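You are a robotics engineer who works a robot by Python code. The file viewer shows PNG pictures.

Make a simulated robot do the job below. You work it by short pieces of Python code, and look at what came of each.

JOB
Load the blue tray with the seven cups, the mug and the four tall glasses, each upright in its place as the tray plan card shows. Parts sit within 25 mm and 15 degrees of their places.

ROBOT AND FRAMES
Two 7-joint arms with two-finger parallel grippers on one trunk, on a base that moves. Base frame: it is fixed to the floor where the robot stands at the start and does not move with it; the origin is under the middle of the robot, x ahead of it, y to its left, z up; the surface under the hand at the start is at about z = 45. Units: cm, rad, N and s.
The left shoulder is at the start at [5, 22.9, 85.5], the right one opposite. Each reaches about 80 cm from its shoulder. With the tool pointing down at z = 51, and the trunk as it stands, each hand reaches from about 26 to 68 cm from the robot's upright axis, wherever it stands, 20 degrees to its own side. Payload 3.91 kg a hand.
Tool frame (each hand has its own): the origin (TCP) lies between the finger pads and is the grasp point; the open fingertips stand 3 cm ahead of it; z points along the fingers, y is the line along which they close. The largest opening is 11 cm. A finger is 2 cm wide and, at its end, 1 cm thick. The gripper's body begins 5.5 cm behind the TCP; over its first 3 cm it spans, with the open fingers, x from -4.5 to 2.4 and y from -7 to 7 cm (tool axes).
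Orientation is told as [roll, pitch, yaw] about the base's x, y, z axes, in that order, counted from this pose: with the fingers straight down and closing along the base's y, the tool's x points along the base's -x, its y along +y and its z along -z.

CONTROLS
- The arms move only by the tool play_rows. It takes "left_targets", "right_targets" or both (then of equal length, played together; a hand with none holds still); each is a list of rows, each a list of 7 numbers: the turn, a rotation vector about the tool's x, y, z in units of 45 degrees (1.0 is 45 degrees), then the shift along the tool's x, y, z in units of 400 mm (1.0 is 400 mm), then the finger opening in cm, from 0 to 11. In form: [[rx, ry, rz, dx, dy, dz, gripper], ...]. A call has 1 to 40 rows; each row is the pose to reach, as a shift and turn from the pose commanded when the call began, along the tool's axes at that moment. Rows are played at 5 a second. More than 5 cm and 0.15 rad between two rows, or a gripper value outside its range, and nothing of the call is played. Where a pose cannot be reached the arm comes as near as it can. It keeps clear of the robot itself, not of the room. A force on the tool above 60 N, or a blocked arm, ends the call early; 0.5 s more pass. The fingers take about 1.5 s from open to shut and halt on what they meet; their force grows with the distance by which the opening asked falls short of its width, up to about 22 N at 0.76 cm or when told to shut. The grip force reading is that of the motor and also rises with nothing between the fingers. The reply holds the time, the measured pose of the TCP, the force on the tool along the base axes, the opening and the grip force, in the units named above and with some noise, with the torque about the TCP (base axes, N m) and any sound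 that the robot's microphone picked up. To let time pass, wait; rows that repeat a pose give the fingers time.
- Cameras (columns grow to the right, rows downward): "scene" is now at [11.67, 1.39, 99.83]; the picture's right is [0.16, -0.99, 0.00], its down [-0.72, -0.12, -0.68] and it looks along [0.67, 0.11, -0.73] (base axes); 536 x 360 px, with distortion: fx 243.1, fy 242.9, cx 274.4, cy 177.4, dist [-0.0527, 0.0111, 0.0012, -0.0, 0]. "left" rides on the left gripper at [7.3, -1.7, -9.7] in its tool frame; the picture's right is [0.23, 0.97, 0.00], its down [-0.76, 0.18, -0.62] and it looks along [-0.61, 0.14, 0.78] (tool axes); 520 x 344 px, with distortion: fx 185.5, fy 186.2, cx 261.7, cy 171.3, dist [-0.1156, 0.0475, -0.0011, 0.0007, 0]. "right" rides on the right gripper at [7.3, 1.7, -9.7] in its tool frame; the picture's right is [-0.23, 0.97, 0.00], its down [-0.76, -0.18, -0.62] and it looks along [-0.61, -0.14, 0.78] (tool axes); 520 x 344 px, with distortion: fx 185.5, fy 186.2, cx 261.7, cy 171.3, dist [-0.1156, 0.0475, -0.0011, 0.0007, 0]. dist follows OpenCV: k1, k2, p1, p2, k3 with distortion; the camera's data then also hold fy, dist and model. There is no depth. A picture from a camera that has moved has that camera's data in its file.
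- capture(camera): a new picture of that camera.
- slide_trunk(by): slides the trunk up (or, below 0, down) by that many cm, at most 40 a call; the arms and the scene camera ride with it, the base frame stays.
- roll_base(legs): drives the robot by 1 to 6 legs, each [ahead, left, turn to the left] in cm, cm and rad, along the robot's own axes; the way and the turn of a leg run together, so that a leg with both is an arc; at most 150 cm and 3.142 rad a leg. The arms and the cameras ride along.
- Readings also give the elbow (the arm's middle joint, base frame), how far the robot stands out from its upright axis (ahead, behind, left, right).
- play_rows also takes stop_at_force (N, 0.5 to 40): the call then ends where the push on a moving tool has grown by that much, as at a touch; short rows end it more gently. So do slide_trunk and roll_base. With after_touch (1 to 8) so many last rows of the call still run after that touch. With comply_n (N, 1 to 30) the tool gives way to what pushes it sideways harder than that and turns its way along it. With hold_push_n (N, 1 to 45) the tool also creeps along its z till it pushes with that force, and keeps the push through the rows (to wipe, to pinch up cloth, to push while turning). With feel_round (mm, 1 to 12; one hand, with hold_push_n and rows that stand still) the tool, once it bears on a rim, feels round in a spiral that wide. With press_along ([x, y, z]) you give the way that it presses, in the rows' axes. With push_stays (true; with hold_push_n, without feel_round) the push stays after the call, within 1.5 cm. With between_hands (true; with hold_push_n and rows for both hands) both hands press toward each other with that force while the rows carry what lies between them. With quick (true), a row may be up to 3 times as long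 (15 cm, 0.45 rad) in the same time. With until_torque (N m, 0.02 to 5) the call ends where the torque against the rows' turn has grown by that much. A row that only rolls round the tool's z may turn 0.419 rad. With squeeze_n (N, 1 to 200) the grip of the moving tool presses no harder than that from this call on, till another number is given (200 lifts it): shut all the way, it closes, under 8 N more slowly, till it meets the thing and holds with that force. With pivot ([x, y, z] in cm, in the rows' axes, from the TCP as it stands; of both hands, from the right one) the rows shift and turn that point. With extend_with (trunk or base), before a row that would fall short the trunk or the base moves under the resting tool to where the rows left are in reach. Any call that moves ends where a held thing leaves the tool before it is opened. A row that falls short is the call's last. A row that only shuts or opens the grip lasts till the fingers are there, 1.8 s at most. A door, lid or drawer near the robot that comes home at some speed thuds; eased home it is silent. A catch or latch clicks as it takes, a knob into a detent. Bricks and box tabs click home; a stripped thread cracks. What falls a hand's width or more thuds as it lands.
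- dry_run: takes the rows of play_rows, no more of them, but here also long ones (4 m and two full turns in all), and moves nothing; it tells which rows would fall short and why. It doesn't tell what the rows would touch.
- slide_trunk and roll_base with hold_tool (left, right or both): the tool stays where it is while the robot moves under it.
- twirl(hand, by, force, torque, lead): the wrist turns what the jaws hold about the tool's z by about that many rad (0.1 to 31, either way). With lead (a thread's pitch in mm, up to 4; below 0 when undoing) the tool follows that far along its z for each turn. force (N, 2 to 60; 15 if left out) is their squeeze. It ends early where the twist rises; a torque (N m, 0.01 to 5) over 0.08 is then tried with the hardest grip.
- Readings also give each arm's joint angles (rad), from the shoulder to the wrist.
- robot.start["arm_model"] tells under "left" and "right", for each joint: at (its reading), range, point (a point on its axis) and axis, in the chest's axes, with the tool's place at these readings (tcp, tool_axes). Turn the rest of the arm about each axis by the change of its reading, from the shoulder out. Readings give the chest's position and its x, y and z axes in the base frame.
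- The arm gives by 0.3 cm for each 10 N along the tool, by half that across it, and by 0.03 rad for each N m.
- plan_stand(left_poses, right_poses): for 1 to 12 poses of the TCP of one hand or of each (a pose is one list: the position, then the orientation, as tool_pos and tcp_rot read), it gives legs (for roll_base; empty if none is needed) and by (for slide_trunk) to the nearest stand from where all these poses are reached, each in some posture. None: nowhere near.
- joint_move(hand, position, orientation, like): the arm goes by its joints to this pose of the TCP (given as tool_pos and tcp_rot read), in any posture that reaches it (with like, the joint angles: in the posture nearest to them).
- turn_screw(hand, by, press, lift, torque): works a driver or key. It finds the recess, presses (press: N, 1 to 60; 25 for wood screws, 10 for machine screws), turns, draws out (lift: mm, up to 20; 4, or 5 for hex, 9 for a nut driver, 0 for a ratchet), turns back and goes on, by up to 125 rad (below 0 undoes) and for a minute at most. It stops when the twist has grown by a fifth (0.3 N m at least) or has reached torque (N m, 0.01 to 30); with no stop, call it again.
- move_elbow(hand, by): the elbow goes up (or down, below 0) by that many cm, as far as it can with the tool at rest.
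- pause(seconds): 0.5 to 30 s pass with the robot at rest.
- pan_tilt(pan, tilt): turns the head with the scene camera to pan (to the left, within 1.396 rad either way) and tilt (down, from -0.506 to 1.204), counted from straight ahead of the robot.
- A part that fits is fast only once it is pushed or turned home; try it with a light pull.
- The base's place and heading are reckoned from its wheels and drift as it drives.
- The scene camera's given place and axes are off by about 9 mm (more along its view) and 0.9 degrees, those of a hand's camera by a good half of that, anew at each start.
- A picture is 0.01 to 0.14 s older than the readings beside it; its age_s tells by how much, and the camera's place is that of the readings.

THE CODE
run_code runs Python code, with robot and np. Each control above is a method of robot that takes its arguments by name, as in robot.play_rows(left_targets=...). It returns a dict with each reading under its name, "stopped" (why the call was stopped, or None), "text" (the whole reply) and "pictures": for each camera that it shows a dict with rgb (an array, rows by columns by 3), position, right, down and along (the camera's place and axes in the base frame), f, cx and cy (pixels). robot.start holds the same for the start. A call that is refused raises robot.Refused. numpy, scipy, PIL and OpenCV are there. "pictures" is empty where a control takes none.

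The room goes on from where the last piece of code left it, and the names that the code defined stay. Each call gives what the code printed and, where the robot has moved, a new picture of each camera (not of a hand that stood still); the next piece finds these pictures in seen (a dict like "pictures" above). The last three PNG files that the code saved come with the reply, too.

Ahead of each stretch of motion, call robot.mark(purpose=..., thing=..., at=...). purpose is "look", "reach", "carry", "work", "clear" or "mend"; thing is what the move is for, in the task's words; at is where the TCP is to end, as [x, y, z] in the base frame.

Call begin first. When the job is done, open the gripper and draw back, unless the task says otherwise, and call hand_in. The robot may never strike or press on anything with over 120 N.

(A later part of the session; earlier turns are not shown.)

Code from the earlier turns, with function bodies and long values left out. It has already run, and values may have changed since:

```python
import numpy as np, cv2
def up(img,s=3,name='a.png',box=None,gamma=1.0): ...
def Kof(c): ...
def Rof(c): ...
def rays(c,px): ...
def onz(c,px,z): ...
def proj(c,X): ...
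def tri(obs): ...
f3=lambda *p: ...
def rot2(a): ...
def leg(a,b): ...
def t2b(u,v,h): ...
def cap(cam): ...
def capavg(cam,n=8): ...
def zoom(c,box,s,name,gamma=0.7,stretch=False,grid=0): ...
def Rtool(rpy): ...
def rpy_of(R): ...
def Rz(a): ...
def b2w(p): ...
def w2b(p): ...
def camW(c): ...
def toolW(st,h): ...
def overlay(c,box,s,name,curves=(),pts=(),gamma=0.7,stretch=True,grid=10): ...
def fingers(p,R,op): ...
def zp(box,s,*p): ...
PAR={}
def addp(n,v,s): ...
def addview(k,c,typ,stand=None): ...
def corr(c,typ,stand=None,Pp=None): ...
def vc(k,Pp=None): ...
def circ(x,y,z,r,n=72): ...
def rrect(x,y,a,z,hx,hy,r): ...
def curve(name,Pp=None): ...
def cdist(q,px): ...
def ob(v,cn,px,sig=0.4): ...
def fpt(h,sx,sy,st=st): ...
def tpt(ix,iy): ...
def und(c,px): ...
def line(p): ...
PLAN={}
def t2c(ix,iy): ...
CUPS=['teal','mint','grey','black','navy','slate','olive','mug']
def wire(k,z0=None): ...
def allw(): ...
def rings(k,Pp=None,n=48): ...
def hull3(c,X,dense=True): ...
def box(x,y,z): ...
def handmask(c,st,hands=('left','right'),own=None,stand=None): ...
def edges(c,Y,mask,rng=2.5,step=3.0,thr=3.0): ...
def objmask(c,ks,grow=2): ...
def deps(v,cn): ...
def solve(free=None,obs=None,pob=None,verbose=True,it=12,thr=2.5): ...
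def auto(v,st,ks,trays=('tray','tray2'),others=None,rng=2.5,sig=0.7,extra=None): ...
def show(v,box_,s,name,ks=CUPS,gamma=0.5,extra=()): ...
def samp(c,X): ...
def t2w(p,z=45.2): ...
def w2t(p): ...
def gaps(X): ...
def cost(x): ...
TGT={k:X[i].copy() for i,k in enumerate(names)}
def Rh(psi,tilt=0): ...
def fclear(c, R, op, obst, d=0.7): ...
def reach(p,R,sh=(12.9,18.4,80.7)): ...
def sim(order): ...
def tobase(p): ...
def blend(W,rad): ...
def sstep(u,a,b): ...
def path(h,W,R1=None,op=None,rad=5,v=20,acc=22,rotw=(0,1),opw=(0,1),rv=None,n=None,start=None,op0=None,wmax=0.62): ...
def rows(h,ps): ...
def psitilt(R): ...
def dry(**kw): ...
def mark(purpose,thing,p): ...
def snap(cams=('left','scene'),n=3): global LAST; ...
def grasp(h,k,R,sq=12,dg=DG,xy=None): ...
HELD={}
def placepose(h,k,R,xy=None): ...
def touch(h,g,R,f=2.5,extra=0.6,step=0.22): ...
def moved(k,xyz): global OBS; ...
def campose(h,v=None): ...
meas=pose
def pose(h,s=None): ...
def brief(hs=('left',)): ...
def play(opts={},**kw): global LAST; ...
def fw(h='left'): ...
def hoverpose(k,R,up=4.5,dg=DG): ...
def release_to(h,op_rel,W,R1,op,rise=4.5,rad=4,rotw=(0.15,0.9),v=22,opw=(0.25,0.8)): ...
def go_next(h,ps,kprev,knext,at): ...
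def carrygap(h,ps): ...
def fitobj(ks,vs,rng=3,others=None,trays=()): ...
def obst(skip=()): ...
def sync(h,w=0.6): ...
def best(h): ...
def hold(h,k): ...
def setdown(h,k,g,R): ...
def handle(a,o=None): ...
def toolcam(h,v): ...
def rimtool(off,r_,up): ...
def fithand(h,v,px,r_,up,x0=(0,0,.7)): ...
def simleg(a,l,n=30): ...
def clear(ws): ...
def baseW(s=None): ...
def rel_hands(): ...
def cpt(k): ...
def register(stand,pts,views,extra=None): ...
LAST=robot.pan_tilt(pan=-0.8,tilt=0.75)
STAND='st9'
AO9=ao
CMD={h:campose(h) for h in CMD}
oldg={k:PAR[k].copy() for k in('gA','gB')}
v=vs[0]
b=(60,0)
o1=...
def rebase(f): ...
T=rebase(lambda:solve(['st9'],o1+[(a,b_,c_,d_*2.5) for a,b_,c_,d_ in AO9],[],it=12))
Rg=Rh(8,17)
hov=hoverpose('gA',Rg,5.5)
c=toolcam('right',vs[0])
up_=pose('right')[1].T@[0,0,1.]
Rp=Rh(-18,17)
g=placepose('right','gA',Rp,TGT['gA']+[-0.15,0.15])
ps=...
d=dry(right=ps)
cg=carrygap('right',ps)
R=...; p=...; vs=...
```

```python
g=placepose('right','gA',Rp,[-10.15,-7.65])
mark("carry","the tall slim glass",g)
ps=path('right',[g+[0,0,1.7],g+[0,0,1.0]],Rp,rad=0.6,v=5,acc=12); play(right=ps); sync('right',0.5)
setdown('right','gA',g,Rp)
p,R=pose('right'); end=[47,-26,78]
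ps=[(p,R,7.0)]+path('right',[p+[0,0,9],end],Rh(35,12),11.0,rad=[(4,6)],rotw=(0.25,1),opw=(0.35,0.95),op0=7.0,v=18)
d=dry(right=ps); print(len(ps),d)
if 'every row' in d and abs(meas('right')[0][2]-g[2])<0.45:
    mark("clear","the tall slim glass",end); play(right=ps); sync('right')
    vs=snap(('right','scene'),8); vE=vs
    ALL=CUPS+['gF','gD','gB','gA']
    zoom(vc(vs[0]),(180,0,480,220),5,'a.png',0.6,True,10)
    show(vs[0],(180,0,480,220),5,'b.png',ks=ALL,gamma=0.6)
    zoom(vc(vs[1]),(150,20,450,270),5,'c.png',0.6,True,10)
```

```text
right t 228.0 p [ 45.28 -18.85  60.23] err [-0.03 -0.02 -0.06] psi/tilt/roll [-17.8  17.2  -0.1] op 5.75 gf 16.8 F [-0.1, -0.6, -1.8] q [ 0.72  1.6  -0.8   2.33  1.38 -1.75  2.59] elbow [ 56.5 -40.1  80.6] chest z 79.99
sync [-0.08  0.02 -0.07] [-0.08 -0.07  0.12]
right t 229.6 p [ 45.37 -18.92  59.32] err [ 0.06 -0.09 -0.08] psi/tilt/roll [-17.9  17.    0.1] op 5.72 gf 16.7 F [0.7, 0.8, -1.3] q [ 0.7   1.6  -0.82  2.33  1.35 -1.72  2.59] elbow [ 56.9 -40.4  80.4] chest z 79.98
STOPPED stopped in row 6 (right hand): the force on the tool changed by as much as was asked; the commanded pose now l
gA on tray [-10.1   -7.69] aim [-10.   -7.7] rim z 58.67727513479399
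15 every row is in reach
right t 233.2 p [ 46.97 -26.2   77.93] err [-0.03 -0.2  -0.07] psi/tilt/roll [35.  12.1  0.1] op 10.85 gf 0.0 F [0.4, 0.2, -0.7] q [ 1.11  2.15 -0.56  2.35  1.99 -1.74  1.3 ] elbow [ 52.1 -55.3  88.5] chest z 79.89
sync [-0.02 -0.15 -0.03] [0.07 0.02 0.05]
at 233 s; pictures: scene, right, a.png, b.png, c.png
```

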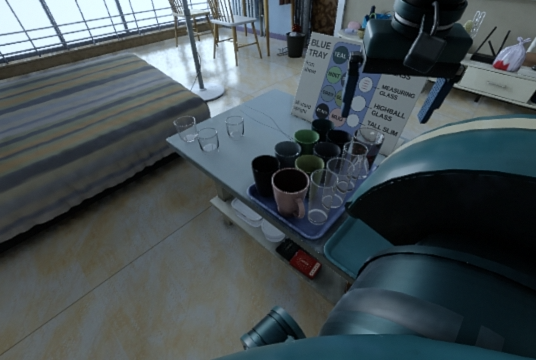

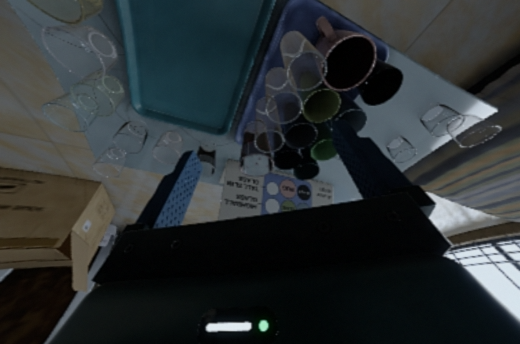

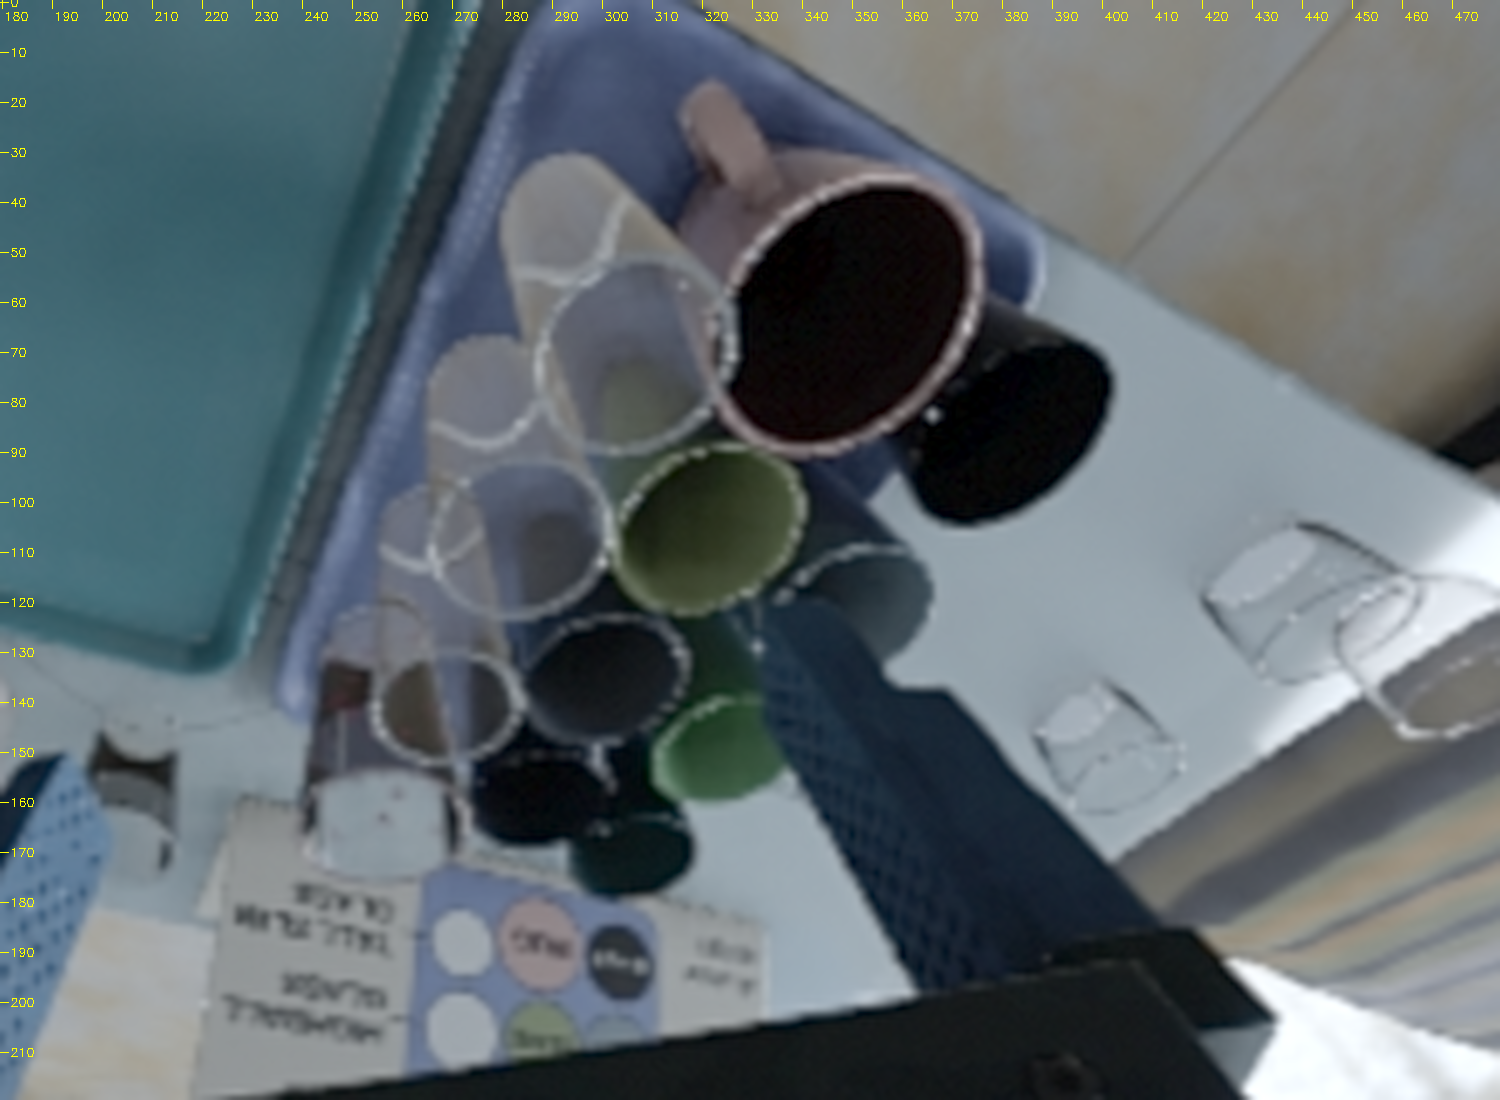

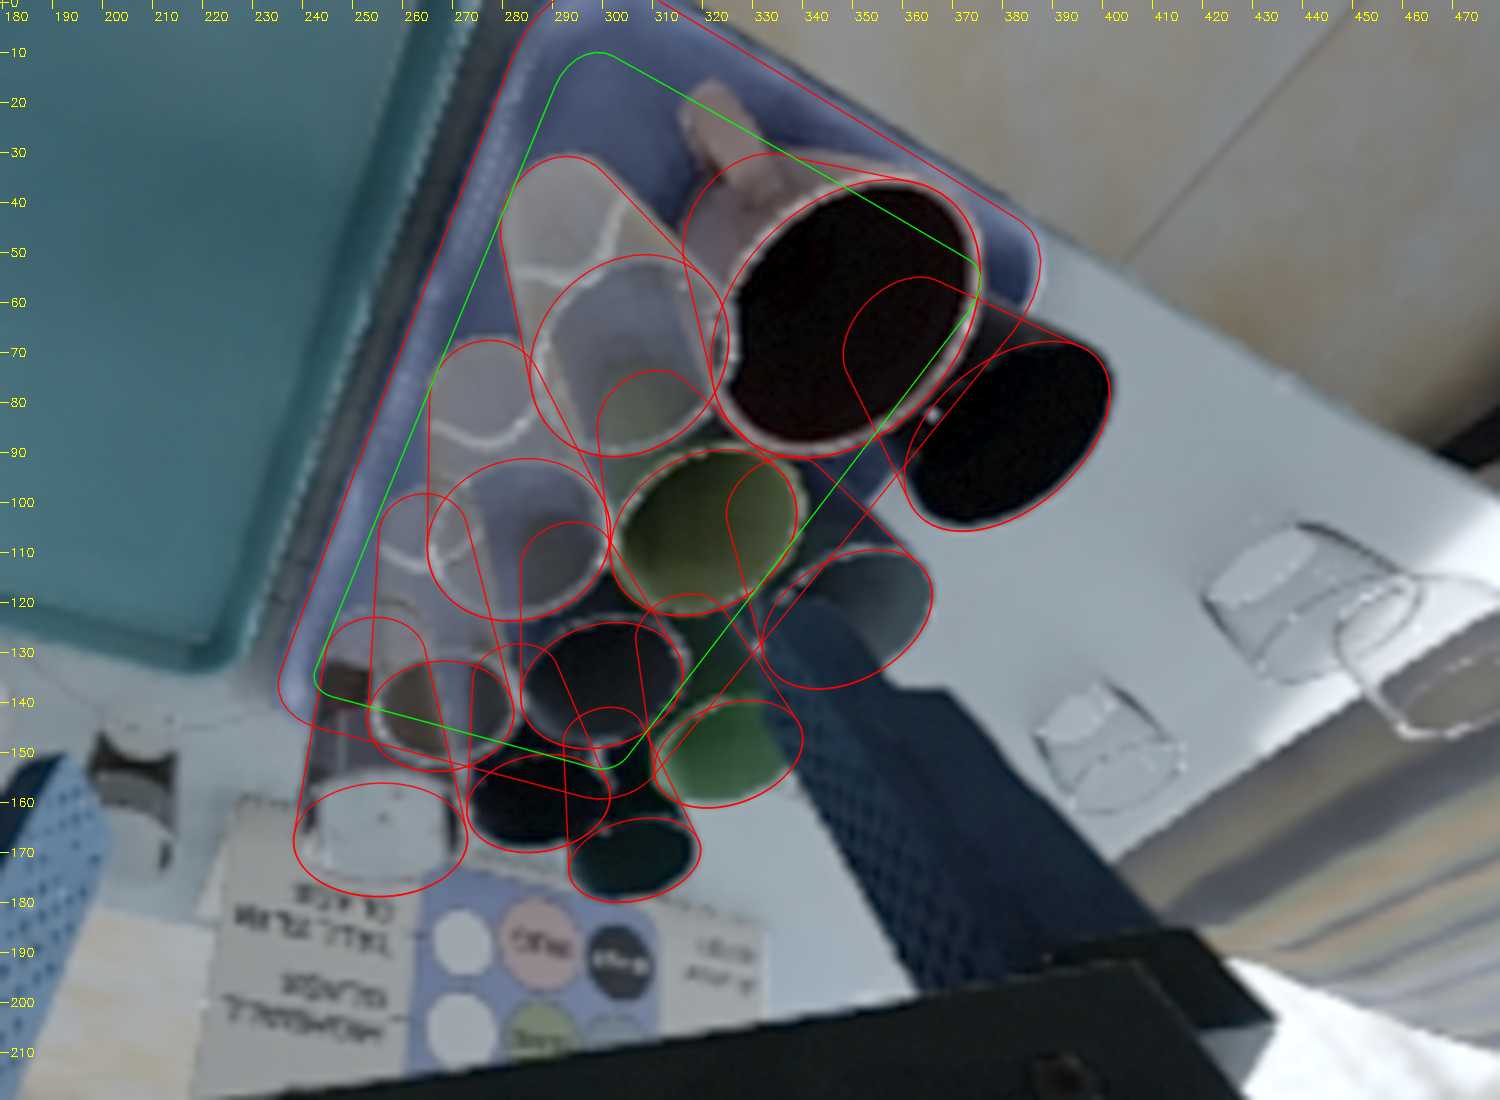

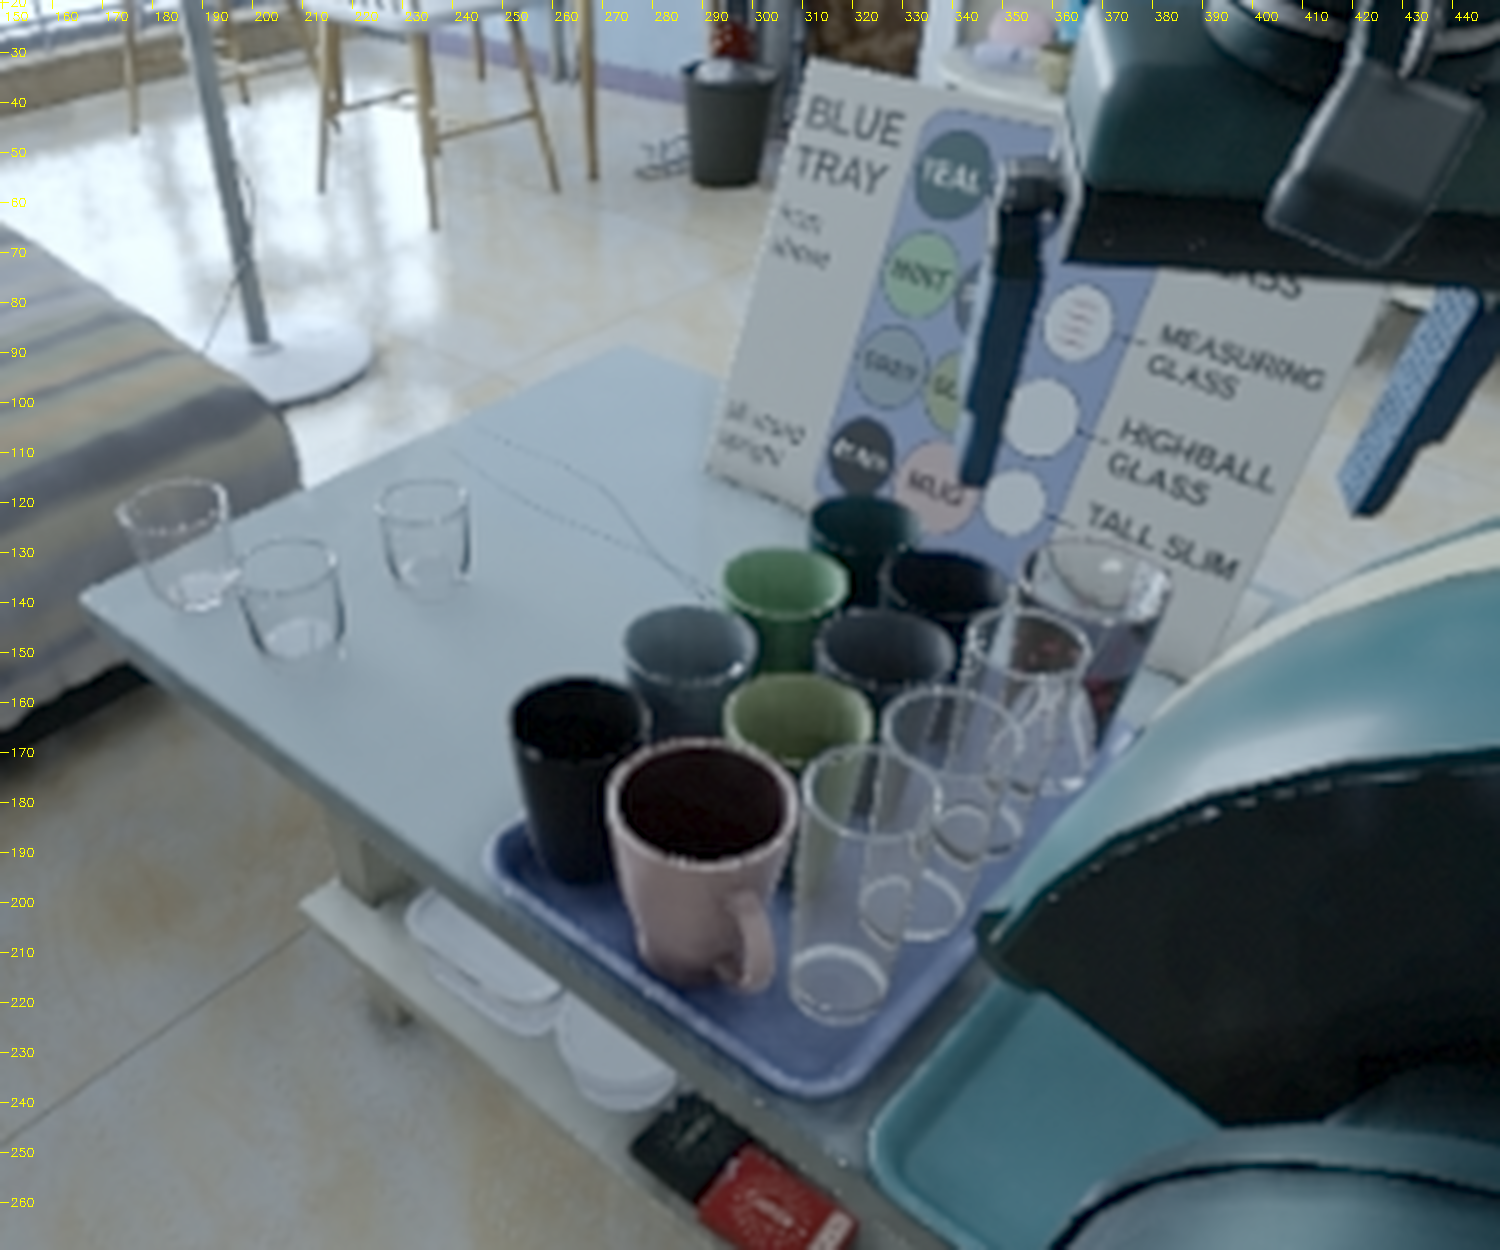

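```python
cp=dict(gA=(638,356),gB=(520,540),gD=(447,705),gF=(385,823),mug=(850,313),olive=(710,528),slate=(606,678),navy=(540,795),black=(1008,432),grey=(850,614),mint=(728,748),teal=(632,854))
sp=dict(gA=(872,793),gB=(950,733),gD=(1028,647),gF=(1095,578),mug=(703,806),olive=(798,716),slate=(886,648),navy=(946,584),black=(580,718),grey=(690,645),mint=(785,581),teal=(866,524))
nm=dict(gA='slim',gB='high',gD='meas',gF='flower')
for k in cp:
    a=onz(vc(vE[0]),zp((180,0),5,*cp[k]),PAR[k][2])[0]; b_=onz(vc(vE[1]),zp((150,20),5,*sp[k]),PAR[k][2])[0]; pl_=PLAN[nm.get(k,k)][:2]
    print('%-7s card'%nm.get(k,k),pl_,'set down',w2t(PAR[k]),'off mm: set-down %.0f, hand cam %.0f, scene cam %.0f'%tuple(10*np.linalg.norm(w2t(q)-pl_) for q in(PAR[k],a,b_)))
overlay(vc(vE[0]),(0,0,520,230),3,'a.png',[curve('tray'),curve('tray2')]+[curve('rim:'+k) for k in('x1','x2','x3','y1','y2','y3','gC')],gamma=0.6)
print(LAST['left_opening'],LAST['right_opening'],LAST.get('stops so far'))
```

```text
slim    card [-10.84  -7.76] set down [-10.1   -7.69] off mm: set-down 7, hand cam 5, scene cam 5
high    card [-3.54 -7.18] set down [-2.88 -7.5 ] off mm: set-down 7, hand cam 6, scene cam 5
meas    card [ 4.2  -7.31] set down [ 4.29 -7.52] off mm: set-down 2, hand cam 7, scene cam 12
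flower  card [12.47 -7.06] set down [12.21 -7.08] off mm: set-down 3, hand cam 17, scene cam 13
mug     card [-12.12  -0.38] set down [-12.71  -0.49] off mm: set-down 6, hand cam 12, scene cam 12
olive   card [-3.7  0.3] set down [-4.59 -0.24] off mm: set-down 10, hand cam 15, scene cam 12
slate   card [4.03 0.31] set down [ 3.3  -0.08] off mm: set-down 8, hand cam 14, scene cam 12
navy    card [11.86  0.4 ] set down [10.84  0.75] off mm: set-down 11, hand cam 17, scene cam 14
black   card [-11.99   7.65] set down [-11.97   7.96] off mm: set-down 3, hand cam 4, scene cam 1
grey    card [-3.63  7.77] set down [-3.47  7.92] off mm: set-down 2, hand cam 3, scene cam 2
mint    card [4.33 7.76] set down [4.8  7.83] off mm: set-down 5, hand cam 3, scene cam 5
teal    card [12.43  7.77] set down [13.09  7.78] off mm: set-down 7, hand cam 5, scene cam 7
9.0 10.85 1
at 233 s; pictures: a.png
```

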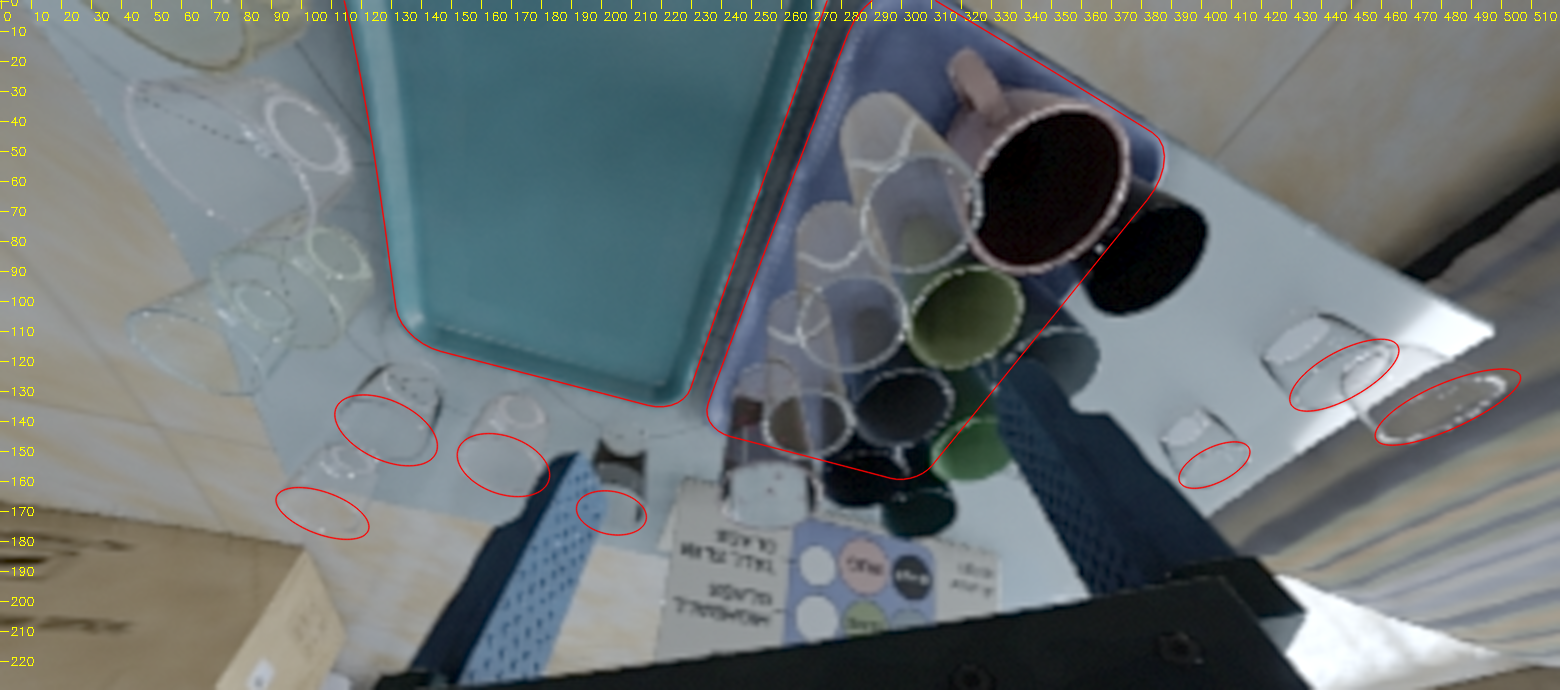

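Request:
hand_in()

```text
Handed in.
```

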